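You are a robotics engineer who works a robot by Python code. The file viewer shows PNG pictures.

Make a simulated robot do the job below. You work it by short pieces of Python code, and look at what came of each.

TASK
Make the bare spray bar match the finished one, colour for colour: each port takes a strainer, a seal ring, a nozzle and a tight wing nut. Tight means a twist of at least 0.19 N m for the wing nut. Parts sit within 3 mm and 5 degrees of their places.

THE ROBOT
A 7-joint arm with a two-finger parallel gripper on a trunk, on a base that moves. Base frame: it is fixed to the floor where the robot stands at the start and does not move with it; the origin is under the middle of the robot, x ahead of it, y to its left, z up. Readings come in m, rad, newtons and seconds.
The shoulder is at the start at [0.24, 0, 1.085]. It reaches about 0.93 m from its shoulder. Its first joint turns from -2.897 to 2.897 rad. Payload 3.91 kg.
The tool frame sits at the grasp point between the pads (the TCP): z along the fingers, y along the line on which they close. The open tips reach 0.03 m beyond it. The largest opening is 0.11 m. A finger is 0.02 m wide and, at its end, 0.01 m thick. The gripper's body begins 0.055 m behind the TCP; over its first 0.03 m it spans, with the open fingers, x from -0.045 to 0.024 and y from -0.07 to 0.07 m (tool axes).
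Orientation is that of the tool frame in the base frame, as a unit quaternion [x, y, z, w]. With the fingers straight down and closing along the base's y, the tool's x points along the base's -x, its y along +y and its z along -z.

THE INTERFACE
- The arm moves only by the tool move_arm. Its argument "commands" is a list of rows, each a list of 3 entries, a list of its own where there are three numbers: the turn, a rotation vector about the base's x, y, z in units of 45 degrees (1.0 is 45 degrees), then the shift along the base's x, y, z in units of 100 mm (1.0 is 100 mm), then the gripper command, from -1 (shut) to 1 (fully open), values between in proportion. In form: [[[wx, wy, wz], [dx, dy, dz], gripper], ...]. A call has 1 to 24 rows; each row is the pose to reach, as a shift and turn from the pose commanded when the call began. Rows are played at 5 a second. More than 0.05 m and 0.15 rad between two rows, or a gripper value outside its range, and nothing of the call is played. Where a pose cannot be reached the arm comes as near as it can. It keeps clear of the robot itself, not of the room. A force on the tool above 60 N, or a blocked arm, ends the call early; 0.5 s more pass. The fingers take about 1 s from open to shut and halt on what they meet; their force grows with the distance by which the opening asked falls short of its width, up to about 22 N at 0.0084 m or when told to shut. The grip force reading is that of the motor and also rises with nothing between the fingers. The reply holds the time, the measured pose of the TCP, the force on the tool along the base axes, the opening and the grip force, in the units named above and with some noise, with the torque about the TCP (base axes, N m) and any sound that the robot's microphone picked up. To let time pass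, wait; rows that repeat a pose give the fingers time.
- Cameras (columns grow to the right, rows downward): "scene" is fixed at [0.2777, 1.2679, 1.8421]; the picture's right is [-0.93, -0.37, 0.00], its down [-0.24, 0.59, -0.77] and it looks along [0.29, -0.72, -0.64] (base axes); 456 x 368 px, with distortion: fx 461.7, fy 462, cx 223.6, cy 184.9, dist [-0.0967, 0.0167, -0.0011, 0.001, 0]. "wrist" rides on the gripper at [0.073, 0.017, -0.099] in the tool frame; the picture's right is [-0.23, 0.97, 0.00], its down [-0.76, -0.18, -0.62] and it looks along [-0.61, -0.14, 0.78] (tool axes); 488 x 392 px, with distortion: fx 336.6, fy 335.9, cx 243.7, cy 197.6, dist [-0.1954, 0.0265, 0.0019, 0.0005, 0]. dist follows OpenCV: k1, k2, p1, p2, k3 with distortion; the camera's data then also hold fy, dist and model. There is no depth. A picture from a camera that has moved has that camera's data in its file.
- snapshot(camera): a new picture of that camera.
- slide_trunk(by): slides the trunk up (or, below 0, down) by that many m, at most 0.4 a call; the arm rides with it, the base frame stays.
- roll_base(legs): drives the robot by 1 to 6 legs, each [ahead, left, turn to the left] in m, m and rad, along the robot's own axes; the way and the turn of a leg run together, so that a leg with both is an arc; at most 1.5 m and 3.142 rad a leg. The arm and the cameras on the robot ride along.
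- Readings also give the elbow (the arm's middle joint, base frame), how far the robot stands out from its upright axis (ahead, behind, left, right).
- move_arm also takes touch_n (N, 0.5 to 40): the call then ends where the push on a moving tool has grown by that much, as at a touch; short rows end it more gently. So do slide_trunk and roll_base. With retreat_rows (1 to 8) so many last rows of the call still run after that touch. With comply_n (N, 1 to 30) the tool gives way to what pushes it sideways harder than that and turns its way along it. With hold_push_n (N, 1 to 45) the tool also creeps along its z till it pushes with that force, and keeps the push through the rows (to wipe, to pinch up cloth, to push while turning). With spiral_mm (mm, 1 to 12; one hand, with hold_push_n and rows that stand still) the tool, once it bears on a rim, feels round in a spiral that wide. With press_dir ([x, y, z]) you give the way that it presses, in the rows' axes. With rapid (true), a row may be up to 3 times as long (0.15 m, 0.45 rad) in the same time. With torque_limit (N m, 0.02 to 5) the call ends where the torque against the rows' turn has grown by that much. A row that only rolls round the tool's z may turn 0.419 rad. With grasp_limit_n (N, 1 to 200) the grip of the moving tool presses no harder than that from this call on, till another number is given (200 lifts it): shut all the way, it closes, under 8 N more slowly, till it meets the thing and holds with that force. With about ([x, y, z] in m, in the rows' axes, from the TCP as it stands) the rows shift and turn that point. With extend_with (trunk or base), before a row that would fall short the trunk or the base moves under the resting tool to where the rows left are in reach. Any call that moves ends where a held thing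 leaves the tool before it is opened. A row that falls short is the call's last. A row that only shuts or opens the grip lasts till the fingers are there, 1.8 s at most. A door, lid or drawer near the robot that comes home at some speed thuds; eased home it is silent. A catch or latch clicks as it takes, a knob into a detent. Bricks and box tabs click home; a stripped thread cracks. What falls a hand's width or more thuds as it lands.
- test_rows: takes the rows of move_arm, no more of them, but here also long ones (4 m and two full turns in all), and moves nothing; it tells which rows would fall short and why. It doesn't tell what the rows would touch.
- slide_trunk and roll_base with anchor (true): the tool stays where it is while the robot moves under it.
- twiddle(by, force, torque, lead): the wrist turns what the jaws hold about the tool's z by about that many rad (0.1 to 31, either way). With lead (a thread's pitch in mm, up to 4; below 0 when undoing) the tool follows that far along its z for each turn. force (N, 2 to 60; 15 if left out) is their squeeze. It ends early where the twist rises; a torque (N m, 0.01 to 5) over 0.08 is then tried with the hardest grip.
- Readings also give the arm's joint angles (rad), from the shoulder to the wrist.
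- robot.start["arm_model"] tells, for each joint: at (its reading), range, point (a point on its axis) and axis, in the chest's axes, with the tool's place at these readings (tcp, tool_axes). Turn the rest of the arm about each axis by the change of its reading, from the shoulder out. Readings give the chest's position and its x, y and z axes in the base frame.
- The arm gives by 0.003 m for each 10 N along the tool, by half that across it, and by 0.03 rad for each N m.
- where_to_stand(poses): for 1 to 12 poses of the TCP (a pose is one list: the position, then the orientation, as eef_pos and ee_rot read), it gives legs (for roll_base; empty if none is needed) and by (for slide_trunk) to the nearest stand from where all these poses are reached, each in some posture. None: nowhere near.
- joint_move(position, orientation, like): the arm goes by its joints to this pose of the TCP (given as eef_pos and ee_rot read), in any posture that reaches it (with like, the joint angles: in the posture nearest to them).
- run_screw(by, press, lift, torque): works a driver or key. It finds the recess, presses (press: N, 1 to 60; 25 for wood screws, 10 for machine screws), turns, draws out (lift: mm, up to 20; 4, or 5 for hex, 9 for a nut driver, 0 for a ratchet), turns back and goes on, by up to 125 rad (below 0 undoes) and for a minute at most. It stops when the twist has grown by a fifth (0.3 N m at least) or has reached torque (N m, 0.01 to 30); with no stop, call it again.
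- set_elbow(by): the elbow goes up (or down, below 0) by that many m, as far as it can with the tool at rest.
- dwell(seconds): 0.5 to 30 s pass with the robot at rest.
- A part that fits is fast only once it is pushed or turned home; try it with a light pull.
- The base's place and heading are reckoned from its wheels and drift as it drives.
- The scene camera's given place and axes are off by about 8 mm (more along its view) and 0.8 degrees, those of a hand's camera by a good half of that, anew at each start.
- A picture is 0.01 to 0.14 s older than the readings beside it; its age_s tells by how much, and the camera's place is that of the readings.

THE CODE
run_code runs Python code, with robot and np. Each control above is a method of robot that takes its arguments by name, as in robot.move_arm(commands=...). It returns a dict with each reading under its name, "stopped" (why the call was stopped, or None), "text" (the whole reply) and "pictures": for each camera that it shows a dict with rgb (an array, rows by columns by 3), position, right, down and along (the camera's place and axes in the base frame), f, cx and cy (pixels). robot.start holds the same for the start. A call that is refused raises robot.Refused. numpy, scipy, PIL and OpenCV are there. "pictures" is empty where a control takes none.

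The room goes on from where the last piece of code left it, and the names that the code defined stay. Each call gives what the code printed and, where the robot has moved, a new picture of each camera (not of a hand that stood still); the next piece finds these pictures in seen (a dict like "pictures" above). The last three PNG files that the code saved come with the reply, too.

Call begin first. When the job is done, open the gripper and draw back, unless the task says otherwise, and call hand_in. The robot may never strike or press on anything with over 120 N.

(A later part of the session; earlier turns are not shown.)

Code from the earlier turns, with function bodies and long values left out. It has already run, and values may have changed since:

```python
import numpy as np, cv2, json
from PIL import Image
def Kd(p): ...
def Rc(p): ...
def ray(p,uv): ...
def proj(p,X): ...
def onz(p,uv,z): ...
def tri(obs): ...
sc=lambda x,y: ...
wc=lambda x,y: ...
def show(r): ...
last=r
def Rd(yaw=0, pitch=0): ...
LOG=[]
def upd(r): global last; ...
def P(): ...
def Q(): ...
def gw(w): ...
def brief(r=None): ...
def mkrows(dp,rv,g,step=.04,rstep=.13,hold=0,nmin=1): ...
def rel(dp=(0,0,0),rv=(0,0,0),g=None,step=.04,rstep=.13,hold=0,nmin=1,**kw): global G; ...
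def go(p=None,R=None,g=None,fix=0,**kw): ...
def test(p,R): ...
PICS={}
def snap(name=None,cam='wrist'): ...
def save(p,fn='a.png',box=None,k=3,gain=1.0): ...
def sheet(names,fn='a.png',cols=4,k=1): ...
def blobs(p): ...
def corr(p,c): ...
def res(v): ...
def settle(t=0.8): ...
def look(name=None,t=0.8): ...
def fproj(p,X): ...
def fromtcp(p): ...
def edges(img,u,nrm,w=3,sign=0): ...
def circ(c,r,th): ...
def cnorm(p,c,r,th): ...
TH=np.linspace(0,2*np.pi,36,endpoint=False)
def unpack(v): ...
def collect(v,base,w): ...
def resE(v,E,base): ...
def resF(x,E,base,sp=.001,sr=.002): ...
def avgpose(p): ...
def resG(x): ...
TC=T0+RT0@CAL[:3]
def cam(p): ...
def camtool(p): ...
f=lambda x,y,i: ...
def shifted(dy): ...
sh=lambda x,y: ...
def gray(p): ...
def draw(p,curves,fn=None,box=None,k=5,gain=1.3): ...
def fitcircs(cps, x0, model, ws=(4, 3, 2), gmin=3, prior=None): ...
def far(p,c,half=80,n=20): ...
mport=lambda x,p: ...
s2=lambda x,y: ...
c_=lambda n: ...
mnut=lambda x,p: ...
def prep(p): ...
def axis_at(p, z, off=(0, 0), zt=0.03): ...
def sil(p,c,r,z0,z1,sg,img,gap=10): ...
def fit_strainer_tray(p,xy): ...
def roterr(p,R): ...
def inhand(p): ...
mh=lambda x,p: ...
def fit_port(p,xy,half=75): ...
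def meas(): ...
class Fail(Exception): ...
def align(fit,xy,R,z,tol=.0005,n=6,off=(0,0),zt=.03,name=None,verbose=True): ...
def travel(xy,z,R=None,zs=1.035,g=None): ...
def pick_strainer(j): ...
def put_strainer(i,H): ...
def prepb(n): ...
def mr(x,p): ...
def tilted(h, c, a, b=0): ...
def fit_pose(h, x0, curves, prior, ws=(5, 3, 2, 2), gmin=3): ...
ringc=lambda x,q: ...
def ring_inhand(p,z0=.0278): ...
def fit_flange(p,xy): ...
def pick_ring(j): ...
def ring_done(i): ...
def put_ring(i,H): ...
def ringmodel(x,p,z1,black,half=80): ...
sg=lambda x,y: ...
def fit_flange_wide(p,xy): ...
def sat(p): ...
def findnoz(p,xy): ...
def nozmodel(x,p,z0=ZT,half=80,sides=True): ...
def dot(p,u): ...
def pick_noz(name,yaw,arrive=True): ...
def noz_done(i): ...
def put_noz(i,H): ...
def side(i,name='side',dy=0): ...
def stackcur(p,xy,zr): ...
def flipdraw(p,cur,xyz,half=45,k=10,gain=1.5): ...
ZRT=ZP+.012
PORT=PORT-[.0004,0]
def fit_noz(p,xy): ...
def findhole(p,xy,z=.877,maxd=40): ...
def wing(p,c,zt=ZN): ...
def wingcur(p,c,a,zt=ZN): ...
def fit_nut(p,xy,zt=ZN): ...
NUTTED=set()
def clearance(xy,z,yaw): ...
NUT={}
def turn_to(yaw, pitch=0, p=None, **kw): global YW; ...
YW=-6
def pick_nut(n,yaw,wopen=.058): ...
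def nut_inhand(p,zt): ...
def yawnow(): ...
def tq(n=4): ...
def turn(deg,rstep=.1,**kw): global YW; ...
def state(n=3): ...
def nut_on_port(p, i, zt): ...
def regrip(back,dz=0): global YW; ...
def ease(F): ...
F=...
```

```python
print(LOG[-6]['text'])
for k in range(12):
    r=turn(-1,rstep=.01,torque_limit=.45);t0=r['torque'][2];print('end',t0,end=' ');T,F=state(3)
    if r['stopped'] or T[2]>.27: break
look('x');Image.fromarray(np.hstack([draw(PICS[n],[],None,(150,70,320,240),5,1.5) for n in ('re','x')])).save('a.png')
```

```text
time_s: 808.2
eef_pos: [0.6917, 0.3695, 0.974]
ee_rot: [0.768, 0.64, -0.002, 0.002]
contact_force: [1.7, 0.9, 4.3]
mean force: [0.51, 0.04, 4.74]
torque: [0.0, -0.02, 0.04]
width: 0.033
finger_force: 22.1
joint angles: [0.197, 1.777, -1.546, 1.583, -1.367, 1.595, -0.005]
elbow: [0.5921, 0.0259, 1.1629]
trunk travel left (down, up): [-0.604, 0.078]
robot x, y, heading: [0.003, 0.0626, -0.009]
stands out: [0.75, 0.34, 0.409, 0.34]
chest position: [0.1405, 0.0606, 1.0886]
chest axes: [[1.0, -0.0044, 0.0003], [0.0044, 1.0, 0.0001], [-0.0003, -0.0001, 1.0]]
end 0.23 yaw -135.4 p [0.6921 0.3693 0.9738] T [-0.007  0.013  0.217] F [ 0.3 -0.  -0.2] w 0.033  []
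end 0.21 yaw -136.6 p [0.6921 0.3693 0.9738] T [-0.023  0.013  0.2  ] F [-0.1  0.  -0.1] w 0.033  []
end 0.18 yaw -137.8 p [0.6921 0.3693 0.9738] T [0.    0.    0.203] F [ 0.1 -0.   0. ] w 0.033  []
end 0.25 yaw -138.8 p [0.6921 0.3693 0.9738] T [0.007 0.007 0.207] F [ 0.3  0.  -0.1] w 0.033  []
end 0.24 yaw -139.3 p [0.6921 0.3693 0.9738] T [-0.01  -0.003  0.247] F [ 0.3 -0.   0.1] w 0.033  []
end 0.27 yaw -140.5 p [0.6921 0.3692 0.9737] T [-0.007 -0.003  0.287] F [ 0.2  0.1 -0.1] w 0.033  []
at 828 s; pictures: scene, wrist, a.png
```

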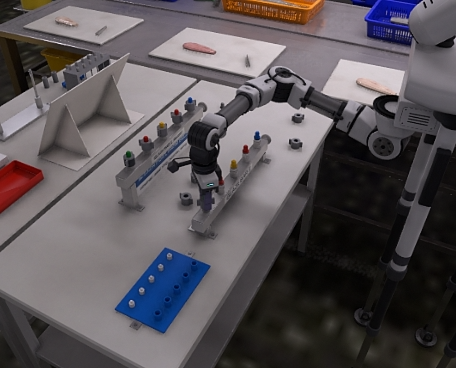

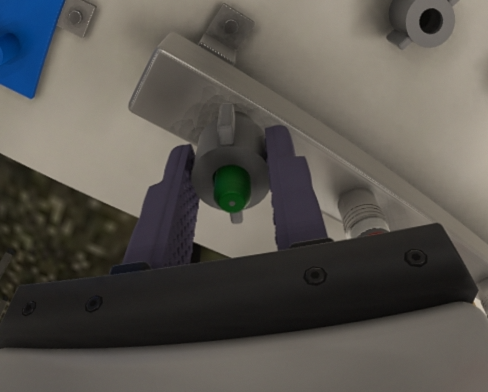

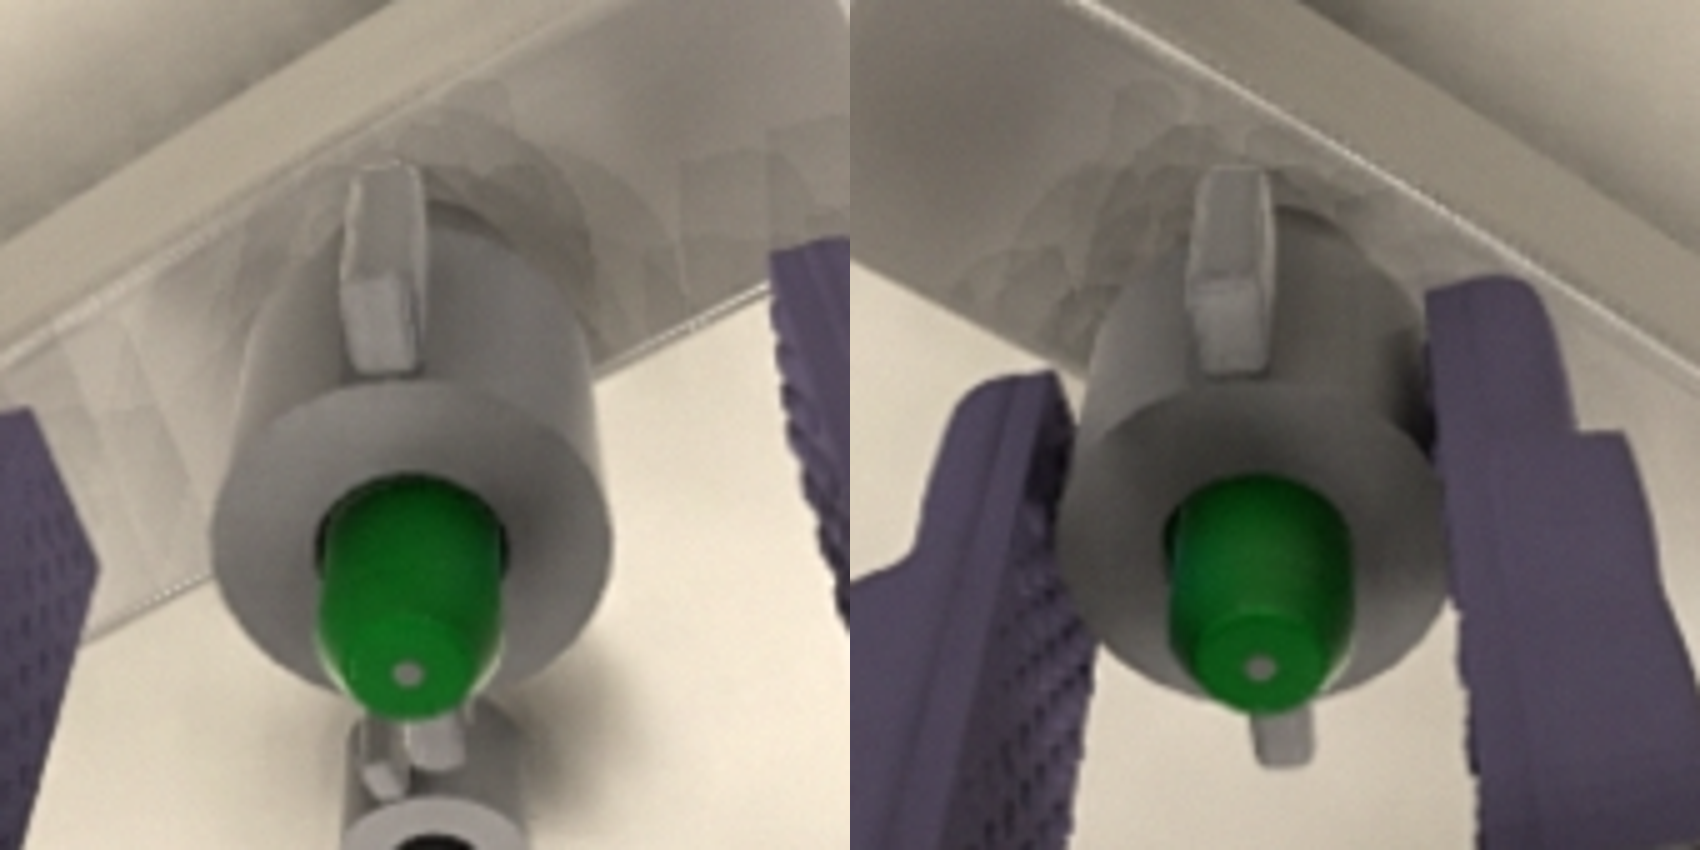

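```python
T,F=state(8)
if T[2]<.26:
    turn(-1,rstep=.01,torque_limit=.3);T,F=state(8)
TIGHT={0:T[2]}
rel(g=gw(.068),hold=2);state(6);look('rel0');go([*P()[:2],1.06],step=.015);NUTTED.add(0)
turn_to(-6,p=[*PORT[0],1.06])
p=side(0);Image.fromarray(flipdraw(p,stackcur(p,PORT[0],[(ZRT+.022,.005),(ZRT+.006,.0167),(ZRT+.006-.028,.0167)]),[*PORT[0],.95],60,7)).save('a.png');save(p['rgb'][::-1,::-1],'b.png',k=3,gain=1.3)
go([.62,.33,1.06],Rd(-6));brief()
```

```text
yaw -140.5 p [0.6921 0.3692 0.9737] T [ 0.006 -0.004  0.255] F [ 0.2 -0.  -0.1] w 0.033  []
yaw -141.5 p [0.6921 0.3692 0.9737] T [0.    0.01  0.249] F [0.1 0.  0.1] w 0.033  []
yaw -141.9 p [0.6921 0.3692 0.9737] T [ 0.012 -0.005 -0.005] F [-0.   0.   0.1] w 0.0681  []
t 853.1 p [0.6203, 0.3293, 1.0618] ypr [-6.4 -0.3 -0.1] F [-0.7, -0.5, 0.1] T [-0.01, 0.01, 0.02] w 0.0699 0.0 stop None q [0.328, 1.826, -1.3, 1.817, -1.258, 1.763, -1.484]
    joints allow a turn about the tool's z of: [4.538, -1.571]
at 853 s; pictures: scene, wrist, a.png, b.png
```

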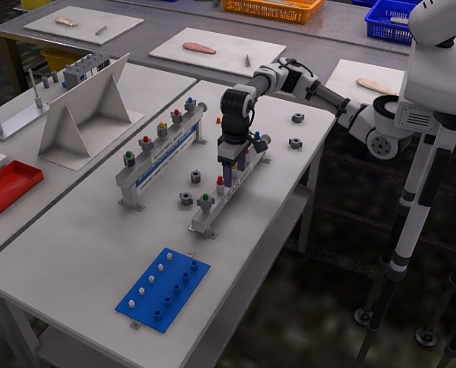

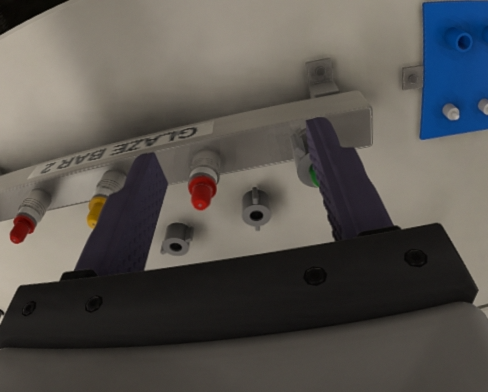

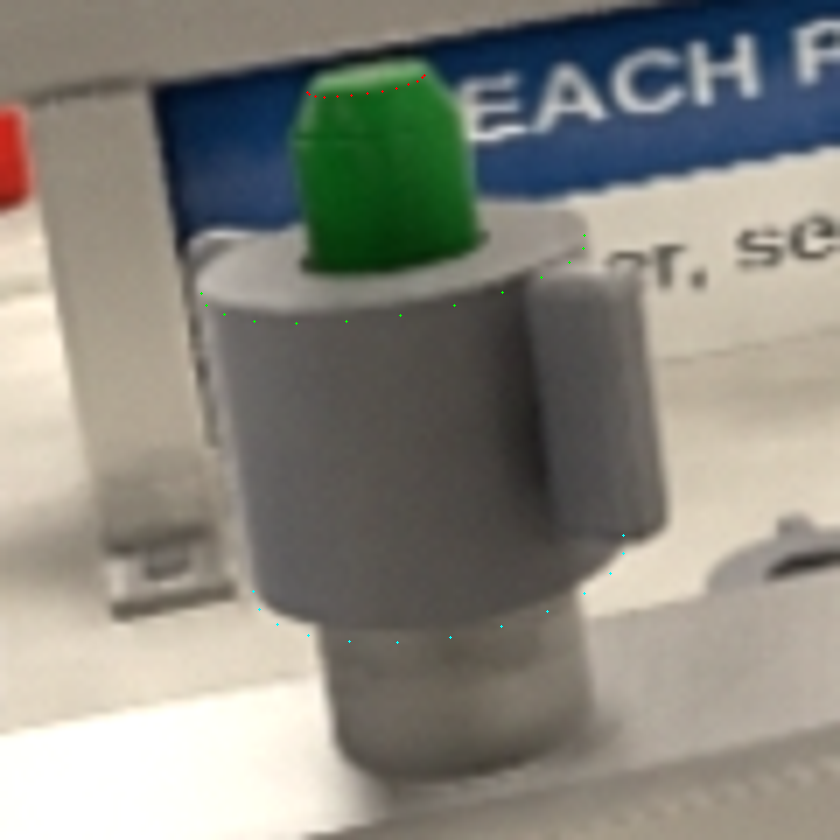

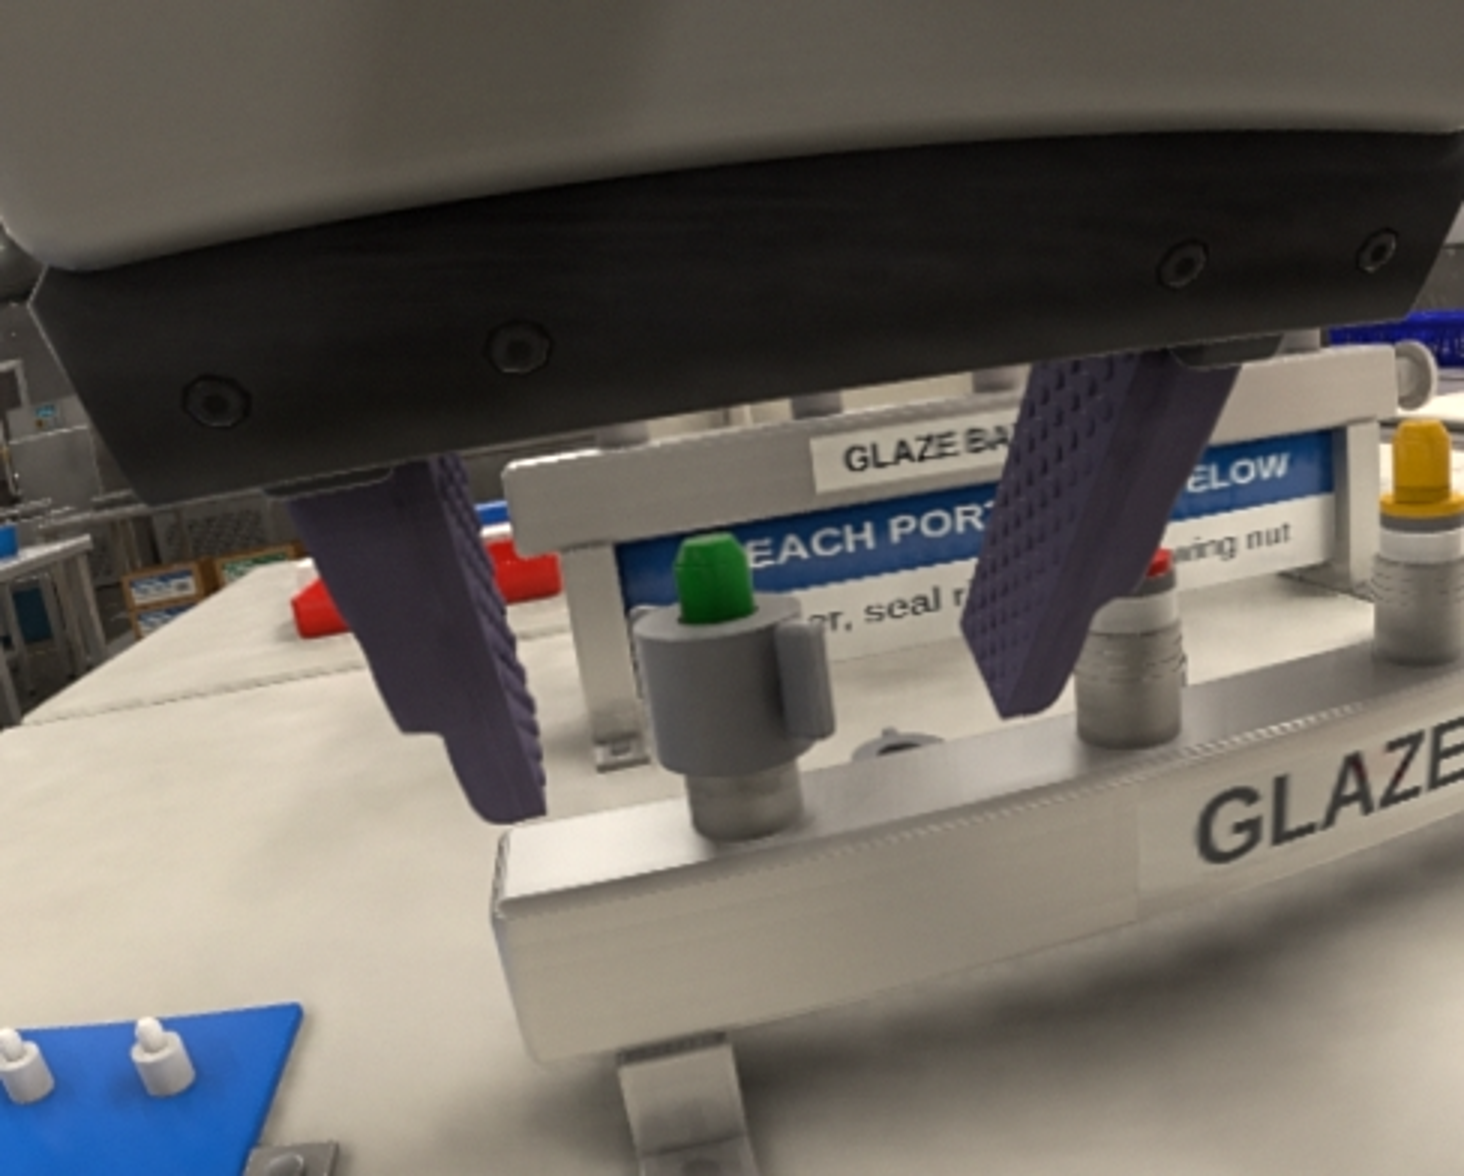

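```python
for n in 'BC':
    a=NUT[n][1];print(n,[(y,float(clearance(NUT[n][0],.888,y)[1])) for y in range(-260,70,10) if abs((a-y+90)%180-90)<=38])
# real size of the camera from the scene picture
S2=snap('S2','scene');u=fproj(S2,P())[0].astype(int)
cur=[fproj(S2,P()+Q().apply(np.array([[.085+.03*np.cos(t),.023+.03*np.sin(t),-.075] for t in TH]))),fproj(S2,P()+Q().apply([TC,[0,0,.03]]))]
draw(S2,cur,'a.png',(u[0]-50,u[1]-80,u[0]+60,u[1]+30),8,1.6);
```

```text
B [(-230, 0.011), (-220, 0.019), (-210, 0.031), (-200, 0.025), (-190, 0.019), (-180, 0.015), (-170, 0.014), (-160, 0.013), (-50, 0.007), (-40, -0.005), (-30, -0.014), (-20, -0.016), (-10, -0.01), (0, 0.0), (10, -0.013), (20, -0.019)]
C [(-260, 0.023), (-250, 0.023), (-240, 0.025), (-230, 0.029), (-220, 0.017), (-110, 0.024), (-100, 0.027), (-90, 0.025), (-80, 0.019), (-70, 0.016), (-60, 0.015), (-50, 0.017), (-40, 0.022)]
at 853 s; pictures: a.png
```

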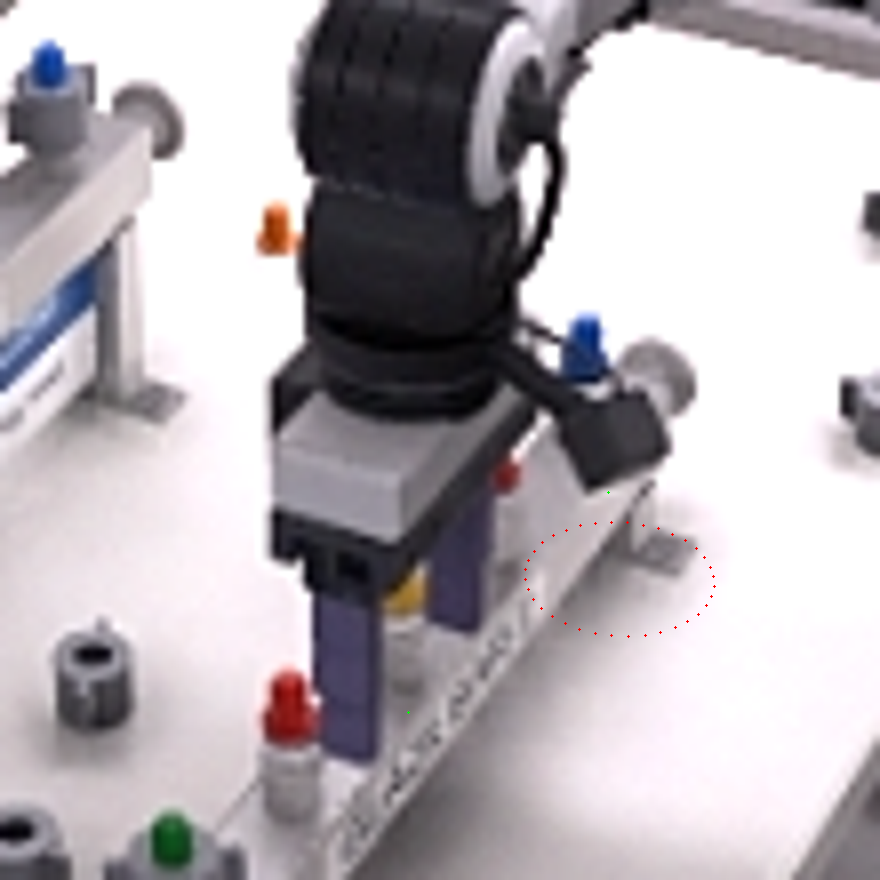

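```python
YW=-6
H,DA=pick_nut('B',-208);print(H,DA)
def set_nut(i,H,y0=45):
    go([*P()[:2],1.065],step=.02);go([*PORT[i],1.065]);turn_to(y0,p=[*PORT[i],1.065]);settle(.5);go([*PORT[i],1.032],Rd(y0));brief()
    p,x,dn=align(fit_flange,PORT[i],Rd(y0),1.020,off=H[:2],zt=H[2],tol=.00045,name='al')
    r=rel([dn[0]*.5,dn[1]*.5,.939+H[2]-p['T'][2]],step=.002,touch_n=4);look('in');brief();zb=P()[2]-H[2];print('nut bottom',zb,r['stopped'])
    Image.fromarray(np.hstack([draw(PICS[n],[],None,(165,70,305,220),5,1.6) for n in ('al','in')])).save('b.png')
    return zb
zb=set_nut(1,H)
```

```text
clearance ('done', np.float64(0.032))
 seen [0.7959 0.2901] wings (164.0, np.float64(6.934792339424764))
  obj [0.7963 0.2906] fit 0.06/30 d [ 0.66 -0.89 -8.35] rot [-0.06  0.07  0.16]
  obj [0.7955 0.2909] fit 0.04/30 d [-0.03  0.42 -0.66] rot [-0.02  0.02  0.12]
 wings vs hand 13.0
 in tool [-0.0007 -0.0007  0.0105] 0.09898193093399835
 width 0.0323 22.1
 in hand: hole [0.0003 0.     0.0078] 0.21154977648684042 30 bottom rim [0.0004 0.0001] 0.07457247809938493 25
[-0.0004  0.      0.0385] 13.0
t 887.5 p [0.6832, 0.2787, 1.0319] ypr [44.9  0.   0.3] F [-0.3, -0.6, -0.3] T [-0.01, 0.0, 0.0] w 0.0323 22.1 stop None q [0.428, 1.747, -1.333, 1.74, -1.351, 1.768, -2.576]
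    joints allow a turn about the tool's z of: [5.585, -0.349]
  obj [0.6825 0.2793] fit 0.08/30 d [ -1.58   0.1  -12.82] rot [-0.1  -0.15  0.04]
  obj [0.6826 0.279 ] fit 0.08/30 d [-0.13  0.41  0.64] rot [-0.11 -0.17  0.02]
t 894.9 p [0.6819, 0.2797, 0.9793] ypr [44.9  0.   0.3] F [-0.3, 0.1, 0.1] T [-0.05, 0.02, -0.01] w 0.0322 21.9 stop None q [0.44, 1.682, -1.408, 1.794, -1.422, 1.702, -2.559]
    mean force: [0.09, 0.08, -0.06]
nut bottom 0.9408046982880578 stopped in row 21: the force on the tool changed by as much as was asked; the commanded pose now lies on the row's line, as far along as the tool got
at 895 s; pictures: scene, wrist, a.png, b.png
```

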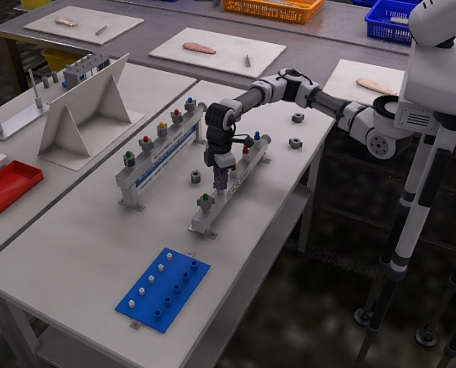

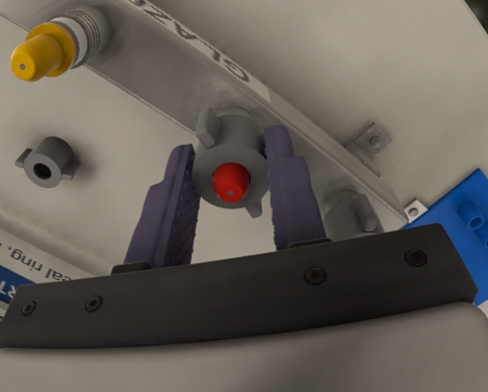

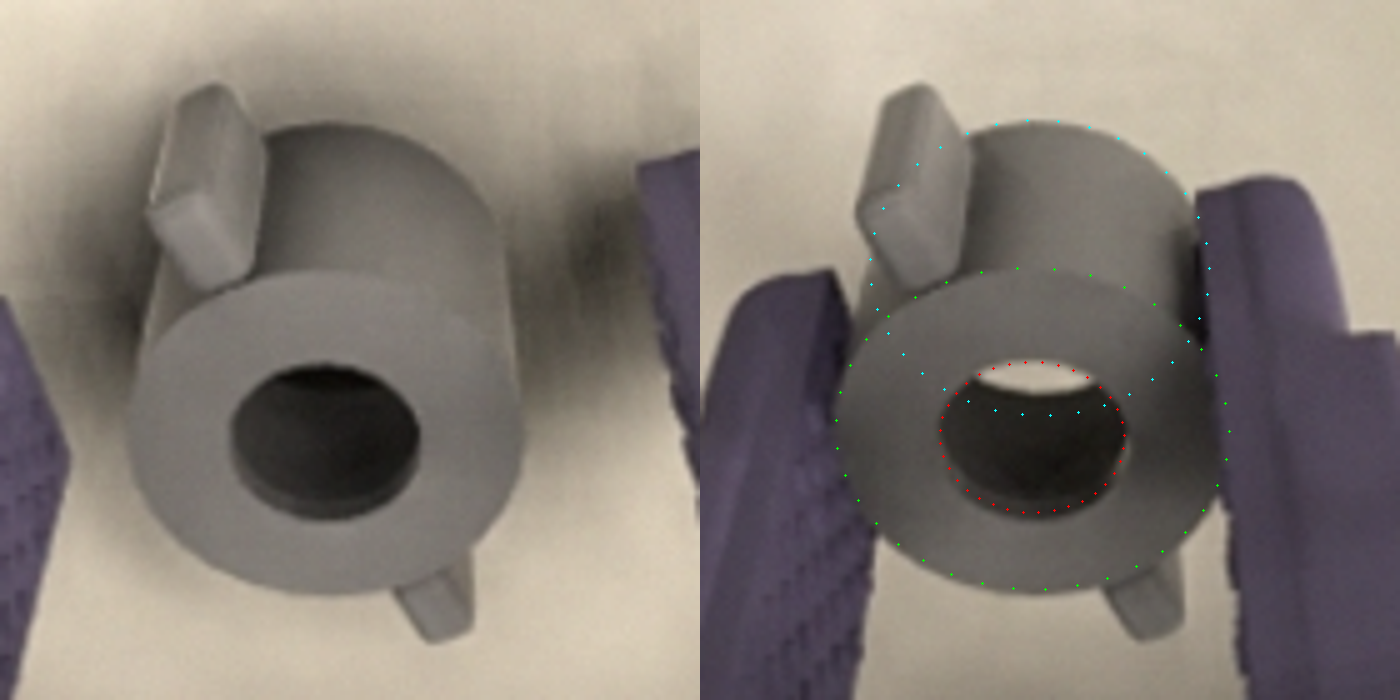

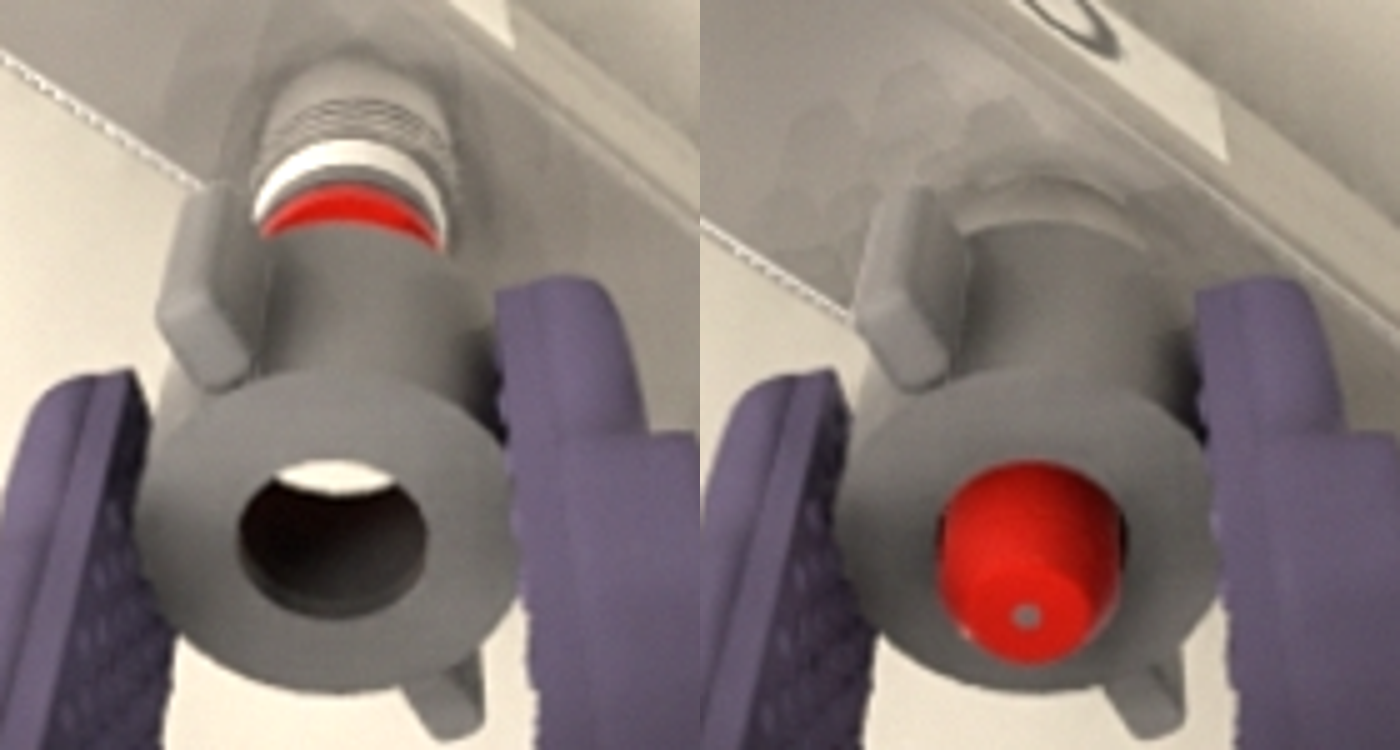

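```python
def room():
    return last.get("joints allow a turn about the tool's z of")
def screw(DA,ymin=-256,ymax=48,total=0):
    for stroke in range(6):
        while yawnow()-ymin>8:
            y0=yawnow();d=min(60 if total<560 else 40,y0-ymin)
            r=turn(-d,rstep=.1 if total<560 else .06,hold_push_n=4,torque_limit=.15);total+=y0-yawnow();print('tot %.0f'%total,end=' ');T,F=state(2)
            if r['stopped'] or T[2]>.14: return DA,total,r['stopped']
            if y0-yawnow()<d-4: raise Fail('fell short')
            if np.linalg.norm(F)>14: raise Fail('force')
            ease(F)
        if total>1000: raise Fail('never tight')
        y=yawnow();b=max(b for b in range(90,int(ymax-y)+1) if abs((DA-b+90)%180-90)<=28)
        DA=(DA-b+90)%180-90;T,F=regrip(b);ease(F)
def tighten(target=.30,n=25):
    for k in range(n):
        r=turn(-1.5,rstep=.01,torque_limit=.55);T,F=state(3)
        if r['stopped']: raise Fail('stop')
        if T[2]>target-.015:
            T,F=state(8)
            if T[2]>target-.015: return T[2]
    raise Fail('no rise')
DA,tot,st=screw(DA);print(DA,tot,st)
if tot>450: TIGHT[1]=tighten()
look('x');save(PICS['x'],'a.png',(150,70,320,240),5,1.5)
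```

```text
tot 60 yaw -15.2 p [0.6817 0.2802 0.9788] T [-0.21 -0.04  0.02] F [0.3 0.7 3.6] w 0.0322  []
tot 120 yaw -75.0 p [0.6818 0.2812 0.9799] T [-0.055  0.04   0.02 ] F [ 0.7 -0.6  4.5] w 0.0321  []
tot 180 yaw -135.0 p [0.6823 0.281  0.9795] T [0.01 0.05 0.04] F [3.6 0.8 5.1] w 0.0321  []
tot 240 yaw -194.8 p [0.6836 0.2806 0.9783] T [0.09  0.025 0.015] F [ 0.1 -0.1  2.5] w 0.0319  []
tot 300 yaw -255.2 p [0.6832 0.2802 0.9778] T [0.   0.01 0.04] F [0.7 0.2 2.9] w 0.0321  []
 regripped 0.031 yaw -34.1 p [0.6825 0.2806 0.9758] T [-0.007 -0.017 -0.003] F [-0.1 -0.1 -0.1] w 0.031  []
tot 360 yaw -94.1 p [0.6819 0.2799 0.976 ] T [-0.005  0.02   0.025] F [-0.2  0.2  2.9] w 0.0309  []
tot 420 yaw -154.0 p [0.6814 0.2802 0.9755] T [0.025 0.03  0.025] F [-2.6 -1.1  4.9] w 0.0309  []
tot 480 yaw -214.0 p [0.6812 0.2796 0.9749] T [-0.005  0.01   0.005] F [0.1 3.2 2.6] w 0.0309  []
tot 522 yaw -256.0 p [0.6815 0.2798 0.9745] T [-0.005  0.045  0.04 ] F [0.4 0.8 5.1] w 0.0309  []
 regripped 0.0324 yaw 48.1 p [0.6822 0.2794 0.9724] T [0.003 0.027 0.01 ] F [-0.3  0.6  0. ] w 0.0324  []
tot 582 yaw -11.8 p [0.6823 0.2795 0.9719] T [-0.05  0.06  0.02] F [-0.4  1.1  3.9] w 0.0324  []
tot 622 yaw -51.8 p [0.6817 0.2787 0.9734] T [-0.02   0.065  0.03 ] F [-0.4  1.   4.1] w 0.0326  []
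tot 662 yaw -91.9 p [0.6818 0.2786 0.973 ] T [-0.005  0.03   0.03 ] F [-0.1  0.3  4.1] w 0.0326  []
tot 701 yaw -131.8 p [0.6825 0.2798 0.9715] T [-0.03   0.025  0.135] F [ 0.1 -0.5  3.8] w 0.0326  []
tot 714 yaw -144.5 p [0.6826 0.2798 0.9714] T [-0.03   0.01  -0.155] F [0.  0.7 0. ] w 0.032 stopped in row 5: the torque grew by the amount asked; the commanded pose is now the measured one []
28.0 714.0785276179685 stopped in row 5: the torque grew by the amount asked; the commanded pose is now the measured one
yaw -145.1 p [0.6826 0.2799 0.9714] T [ 0.013 -0.013  0.337] F [ 0.5 -0.1 -0.1] w 0.032  []
yaw -145.2 p [0.6826 0.2799 0.9714] T [-0.009  0.001  0.33 ] F [ 0.1 -0.1 -0. ] w 0.032  []
at 972 s; pictures: scene, wrist, a.png
```

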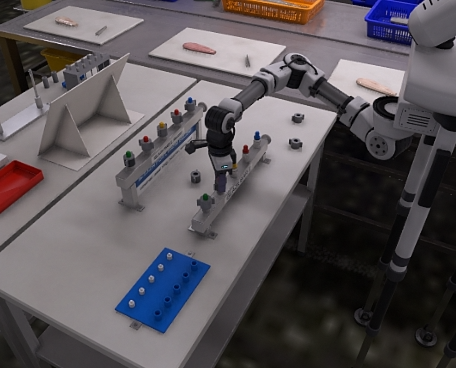

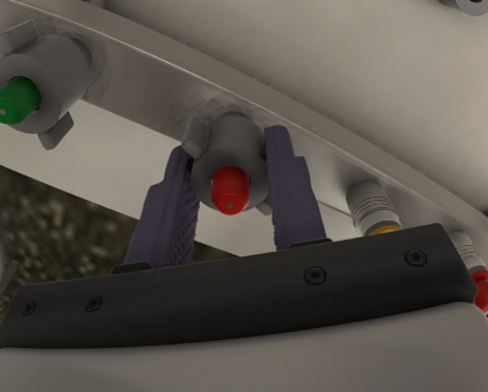

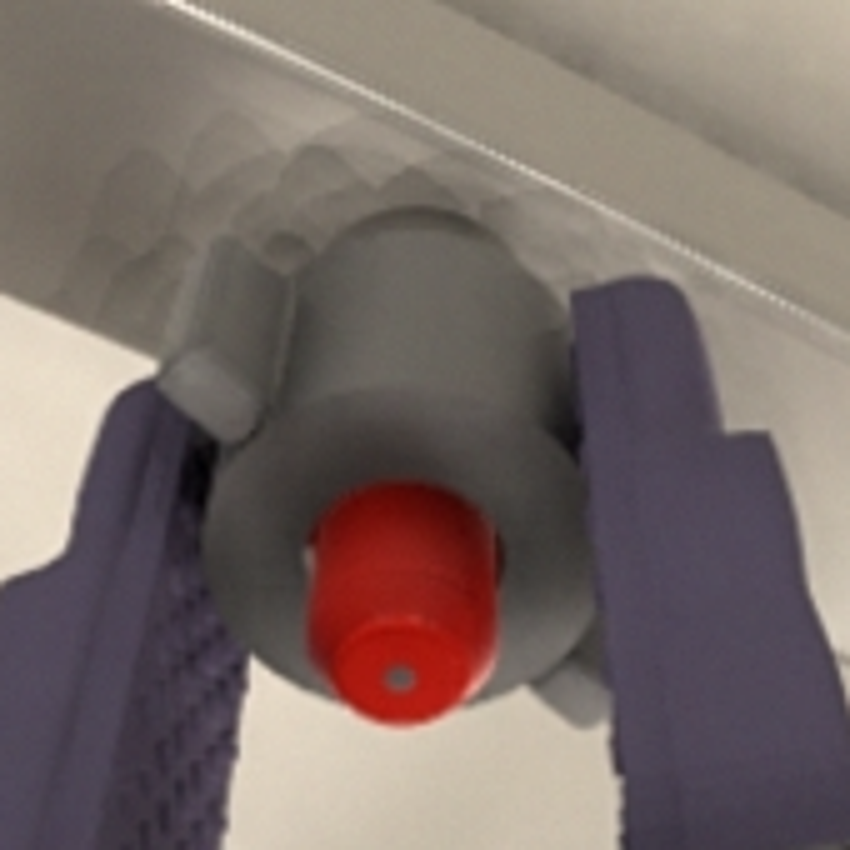

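```python
def odd():
    ks=['time_s','eef_pos','ee_rot','contact_force','torque','width','finger_force','joint angles','elbow','trunk travel','robot x','stands out','chest','mean force','joints allow','stopped in row']
    return set(t for l in LOG for t in l['text'].split('\n') if not t.startswith(tuple(ks)))
print(odd())
def leave(i):
    rel(g=gw(.068),hold=2);settle(.5);go([*P()[:2],1.06],step=.015);NUTTED.add(i)
leave(1)
H,DA=pick_nut('C',-92);print(H,DA)
zb=set_nut(2,H)
```

```text
{'out of reach, approached as far as the arm can: row 6 (row 6: joint 4 at its end (1 is at the shoulder); short by 0.009 m and 0.087 rad)', 'out of reach, approached as far as the arm can: row 3 (row 3: joint 4 at its end (1 is at the shoulder); short by 0.025 m and 0.017 rad)', 'out of reach, approached as far as the arm can: row 1 (row 1: joint 4 at its end (1 is at the shoulder); short by 0.033 m and 0.035 rad)', 'out of reach, approached as far as the arm can: row 1 (row 1: joint 4 at its end (1 is at the shoulder); short by 0.026 m and 0.0 rad)'}
 clearance ('done', np.float64(0.026))
 seen [0.8137 0.1777] wings (104.0, np.float64(13.042905434221367))
  obj [0.8143 0.1779] fit 0.04/30 d [-0.98  0.74 -8.14] rot [-0.   -0.4   0.13]
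  obj [0.8136 0.1776] fit 0.04/30 d [-0.81 -0.79 -1.27] rot [ 0.03 -0.39  0.12]
  obj [0.8134 0.1772] fit 0.07/30 d [0.32 0.58 1.77] rot [ 0.08 -0.38  0.13]
  obj [0.8134 0.1781] fit 0.04/30 d [ 0.08  0.29 -0.27] rot [-0.01 -0.38  0.14]
 wings vs hand 17.0
 in tool [ 0.     -0.0004  0.0106] 0.06064950238360599
 width 0.0321 20.9
 in hand: hole [-0.     -0.      0.0081] 0.09383868649430765 30 bottom rim [-0.0003  0.0001] 0.03636128616595885 26
[ 0.0002 -0.      0.0386] 17.0
t 1003.2 p [0.6736, 0.1894, 1.0321] ypr [44.9 -0.3  0.1] F [0.1, 0.2, -0.2] T [0.0, 0.0, 0.01] w 0.0321 22.5 stop None q [0.686, 1.777, -1.316, 1.897, -1.288, 1.733, -2.669]
    joints allow a turn about the tool's z of: [5.76, -0.349]
  obj [0.674  0.1899] fit 0.09/30 d [  0.15   0.64 -11.85] rot [-0.31  0.02  0.13]
  obj [0.6736 0.1897] fit 0.06/30 d [ 0.61 -0.31 -0.09] rot [-0.34  0.04  0.15]
  obj [0.674  0.1904] fit 0.08/30 d [-0.31  0.63  2.53] rot [-0.3   0.08  0.1 ]
  obj [0.673  0.1898] fit 0.06/30 d [-0.28  0.02  0.04] rot [-0.29  0.04  0.12]
t 1013.2 p [0.6716, 0.1893, 0.9795] ypr [44.9 -0.3  0.1] F [-0.4, 0.0, 0.3] T [-0.01, 0.03, 0.02] w 0.0312 19.9 stop None q [0.695, 1.714, -1.401, 1.95, -1.374, 1.669, -2.653]
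    mean force: [-0.16, 0.48, 0.21]
nut bottom 0.9409222863475593 stopped in row 22: the force on the tool changed by as much as was asked; the commanded pose now lies on the row's line, as far along as the tool got
at 1013 s; pictures: scene, wrist, a.png, b.png
```

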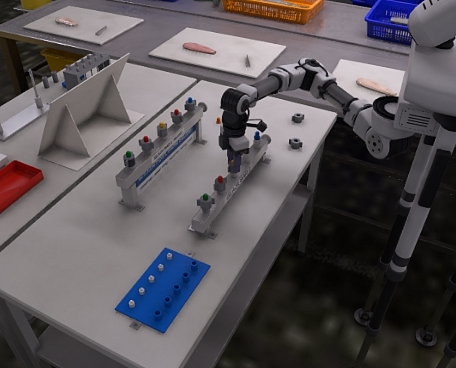

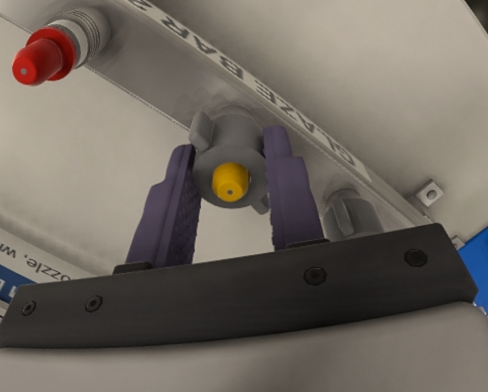

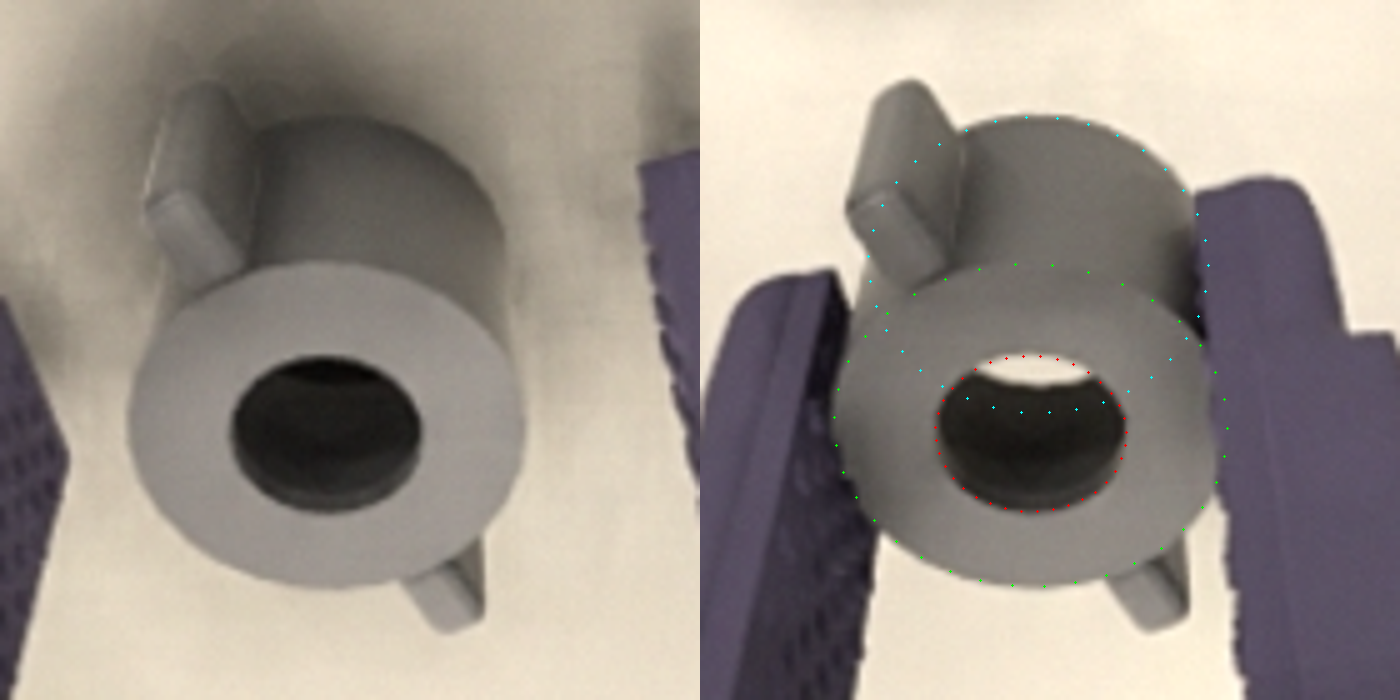

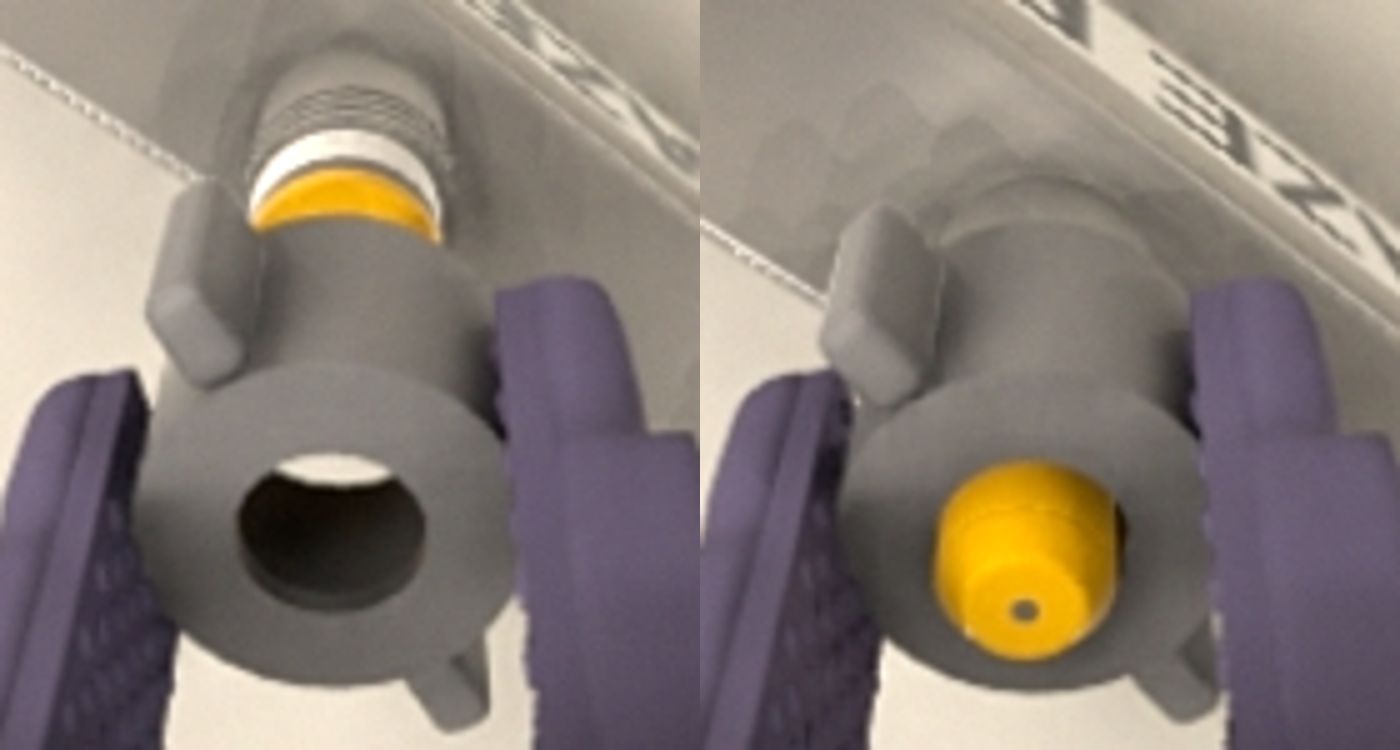

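```python
def wing_rel(p,zt):
    h=inhand(p);a,s_=wing(h,[0,0],-zt);return (a+90)%180-90
print(wing_rel(prep(PICS['al']),.0106),wing_rel(prep(PICS['in']),.0106))
DA,tot,st=screw(26);print(DA,tot,st)
if tot>450: TIGHT[2]=tighten()
look('x');save(PICS['x'],'a.png',(150,70,320,240),5,1.5);print(odd())
```

```text
72.0 45.0
tot 60 yaw -14.9 p [0.6734 0.1908 0.9802] T [0.005 0.095 0.05 ] F [-0.6  2.4  3.9] w 0.0312  []
tot 120 yaw -74.8 p [0.6726 0.1923 0.9796] T [ 0.01  -0.025  0.01 ] F [-1.8  4.2  1.5] w 0.0312  []
tot 180 yaw -134.9 p [0.6727 0.1913 0.9794] T [0.025 0.01  0.05 ] F [2.9 0.8 4. ] w 0.0312  []
tot 240 yaw -194.9 p [0.6737 0.1902 0.9778] T [-0.08   0.065  0.04 ] F [3.2 1.7 5.2] w 0.0312  []
tot 300 yaw -255.3 p [0.6733 0.1897 0.9773] T [-0.02   0.035  0.035] F [-1.4 -3.2  3.4] w 0.0312  []
 regripped 0.0321 yaw -21.1 p [0.6728 0.1902 0.9767] T [-0.01  -0.01   0.003] F [ 0.1  0.1 -0.1] w 0.0321  []
tot 360 yaw -80.9 p [0.6726 0.1901 0.9761] T [0.02  0.005 0.02 ] F [-0.2  0.1  2.6] w 0.0321  []
tot 420 yaw -141.2 p [0.6741 0.1905 0.9757] T [-0.025  0.04   0.065] F [0.7 0.  5.1] w 0.0321  []
tot 480 yaw -201.0 p [0.6741 0.1906 0.9752] T [-0.065  0.045  0.04 ] F [0.5 1.7 5.2] w 0.0321  []
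tot 535 yaw -256.1 p [0.6725 0.1913 0.9748] T [-0.015  0.05   0.045] F [0.1 2.5 3.3] w 0.0321  []
 regripped 0.0316 yaw 48.2 p [0.6728 0.1906 0.9728] T [0.027 0.02  0.023] F [-0.9  0.8 -0.1] w 0.0316  []
tot 595 yaw -11.7 p [0.6732 0.1903 0.9726] T [0.035 0.    0.025] F [-0.1  0.5  4.5] w 0.0314  []
tot 635 yaw -51.8 p [0.6731 0.1902 0.9723] T [-0.02  -0.02   0.045] F [0.1 0.3 2.9] w 0.0313  []
tot 675 yaw -92.1 p [0.6727 0.1903 0.9709] T [-0.01  0.05  0.06] F [ 0.6 -0.   2.5] w 0.0313  []
tot 702 yaw -119.1 p [0.6726 0.1904 0.9707] T [-0.01   0.005 -0.16 ] F [-0.2 -0.4 -0.1] w 0.0312 stopped in row 9: the torque grew by the amount asked; the commanded pose is now the measured one []
28 701.8424722658376 stopped in row 9: the torque grew by the amount asked; the commanded pose is now the measured one
yaw -119.7 p [0.6726 0.1904 0.9707] T [-0.007 -0.003  0.21 ] F [ 0.3 -0.3 -0. ] w 0.0312  []
yaw -121.3 p [0.6726 0.1904 0.9706] T [0.007 0.003 0.223] F [-2.9 -1.4  0.1] w 0.0312  []
yaw -122.5 p [0.6727 0.1904 0.9706] T [-0.017  0.03   0.227] F [-2.7 -1.4  0.1] w 0.0312  []
yaw -124.2 p [0.6727 0.1905 0.9706] T [-0.013  0.053  0.233] F [-3.3 -1.4  2.1] w 0.0312  []
yaw -125.6 p [0.6727 0.1905 0.9706] T [0.027 0.027 0.27 ] F [-3.1 -1.2  0.1] w 0.0312  []
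yaw -127.0 p [0.6727 0.1905 0.9706] T [0.047 0.033 0.307] F [-3.5 -1.3  0.2] w 0.0312  []
yaw -127.0 p [0.6728 0.1907 0.9707] T [0.007 0.026 0.271] F [-3.2 -0.8 -0.1] w 0.0312  []
yaw -128.6 p [0.6728 0.1906 0.9707] T [0.003 0.    0.293] F [-0.3 -0.2 -0. ] w 0.0311  []
yaw -128.6 p [0.6728 0.1906 0.9707] T [0.001 0.001 0.251] F [ 0.1 -0.1 -0. ] w 0.0311  []
yaw -129.9 p [0.6728 0.1906 0.9706] T [ 0.01  -0.013  0.31 ] F [ 0.2 -0.1  0.2] w 0.0311  []
yaw -129.9 p [0.6728 0.1906 0.9707] T [0.022 0.002 0.271] F [ 0.3 -0.3  0. ] w 0.0311  []
yaw -131.6 p [0.6728 0.1906 0.9706] T [-0.01   0.02   0.353] F [ 0.3 -0.3 -0. ] w 0.0311  []
yaw -131.6 p [0.6728 0.1906 0.9706] T [0.003 0.001 0.319] F [ 0.3 -0.1 -0. ] w 0.0311  []
{'out of reach, approached as far as the arm can: row 6 (row 6: joint 4 at its end (1 is at the shoulder); short by 0.009 m and 0.087 rad)', 'out of reach, approached as far as the arm can: row 3 (row 3: joint 4 at its end (1 is at the shoulder); short by 0.025 m and 0.017 rad)', 'out of reach, approached as far as the arm can: row 1 (row 1: joint 4 at its end (1 is at the shoulder); short by 0.033 m and 0.035 rad)', 'out of reach, approached as far as the arm can: row 1 (row 1: joint 4 at its end (1 is at the shoulder); short by 0.026 m and 0.0 rad)'}
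at 1119 s; pictures: scene, wrist, a.png
```

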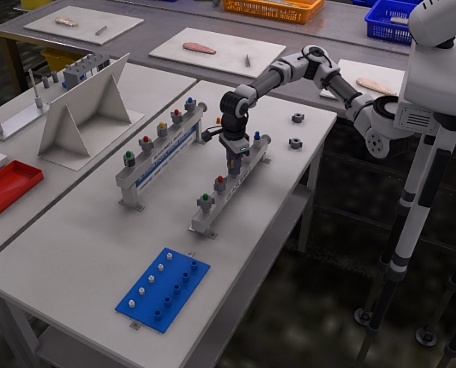

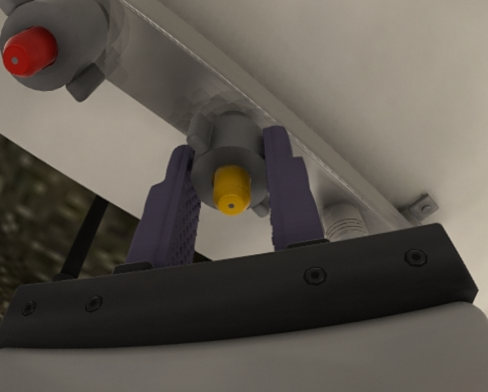

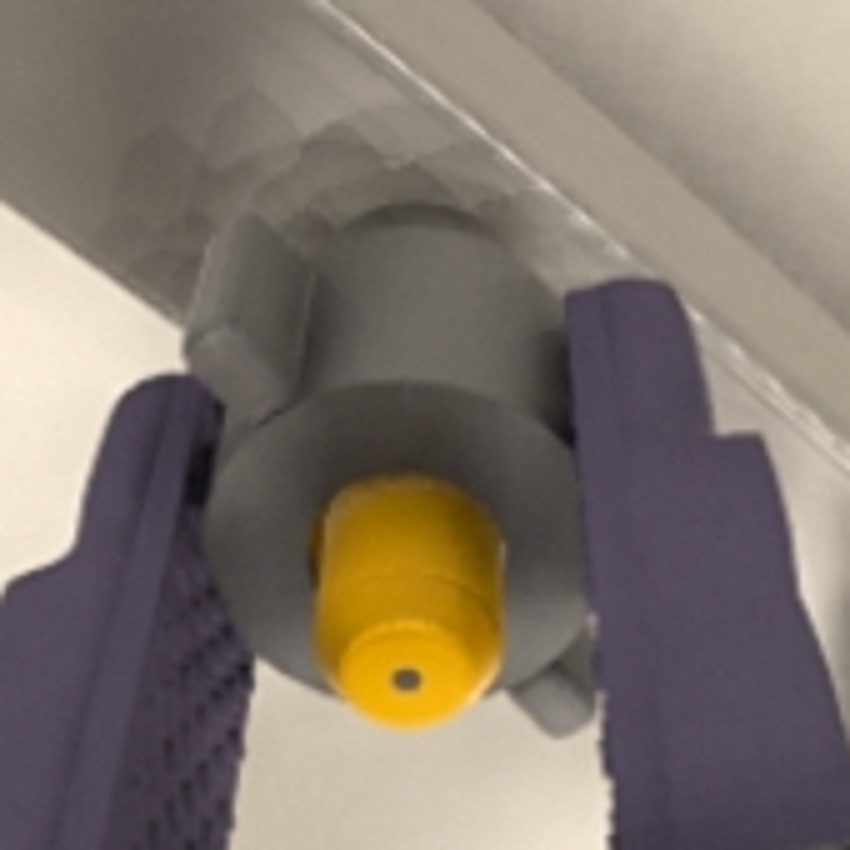

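```python
leave(2)
ZNT=ZRT+.0065
go([*PORT[0],1.06]);turn_to(28,p=[*PORT[0],1.06]);settle(.5);go([*PORT[0],1.022],Rd(28))
p=prep(look('x'));x,m,k=nut_on_port(p,0,ZNT);print(x,m,k,PORT[0])
u=fproj(p,[*x,ZNT])[0].astype(int)
draw(p,[fproj(p,circ([*x,ZNT],.0167,TH)),wingcur(p,x,28,ZNT-.001)],'a.png',(u[0]-65,u[1]-75,u[0]+65,u[1]+65),6,1.5);
```

```text
[0.6918 0.3686] 0.3642816756660853 36 [0.6922 0.3687]
at 1130 s; pictures: scene, wrist, a.png
```

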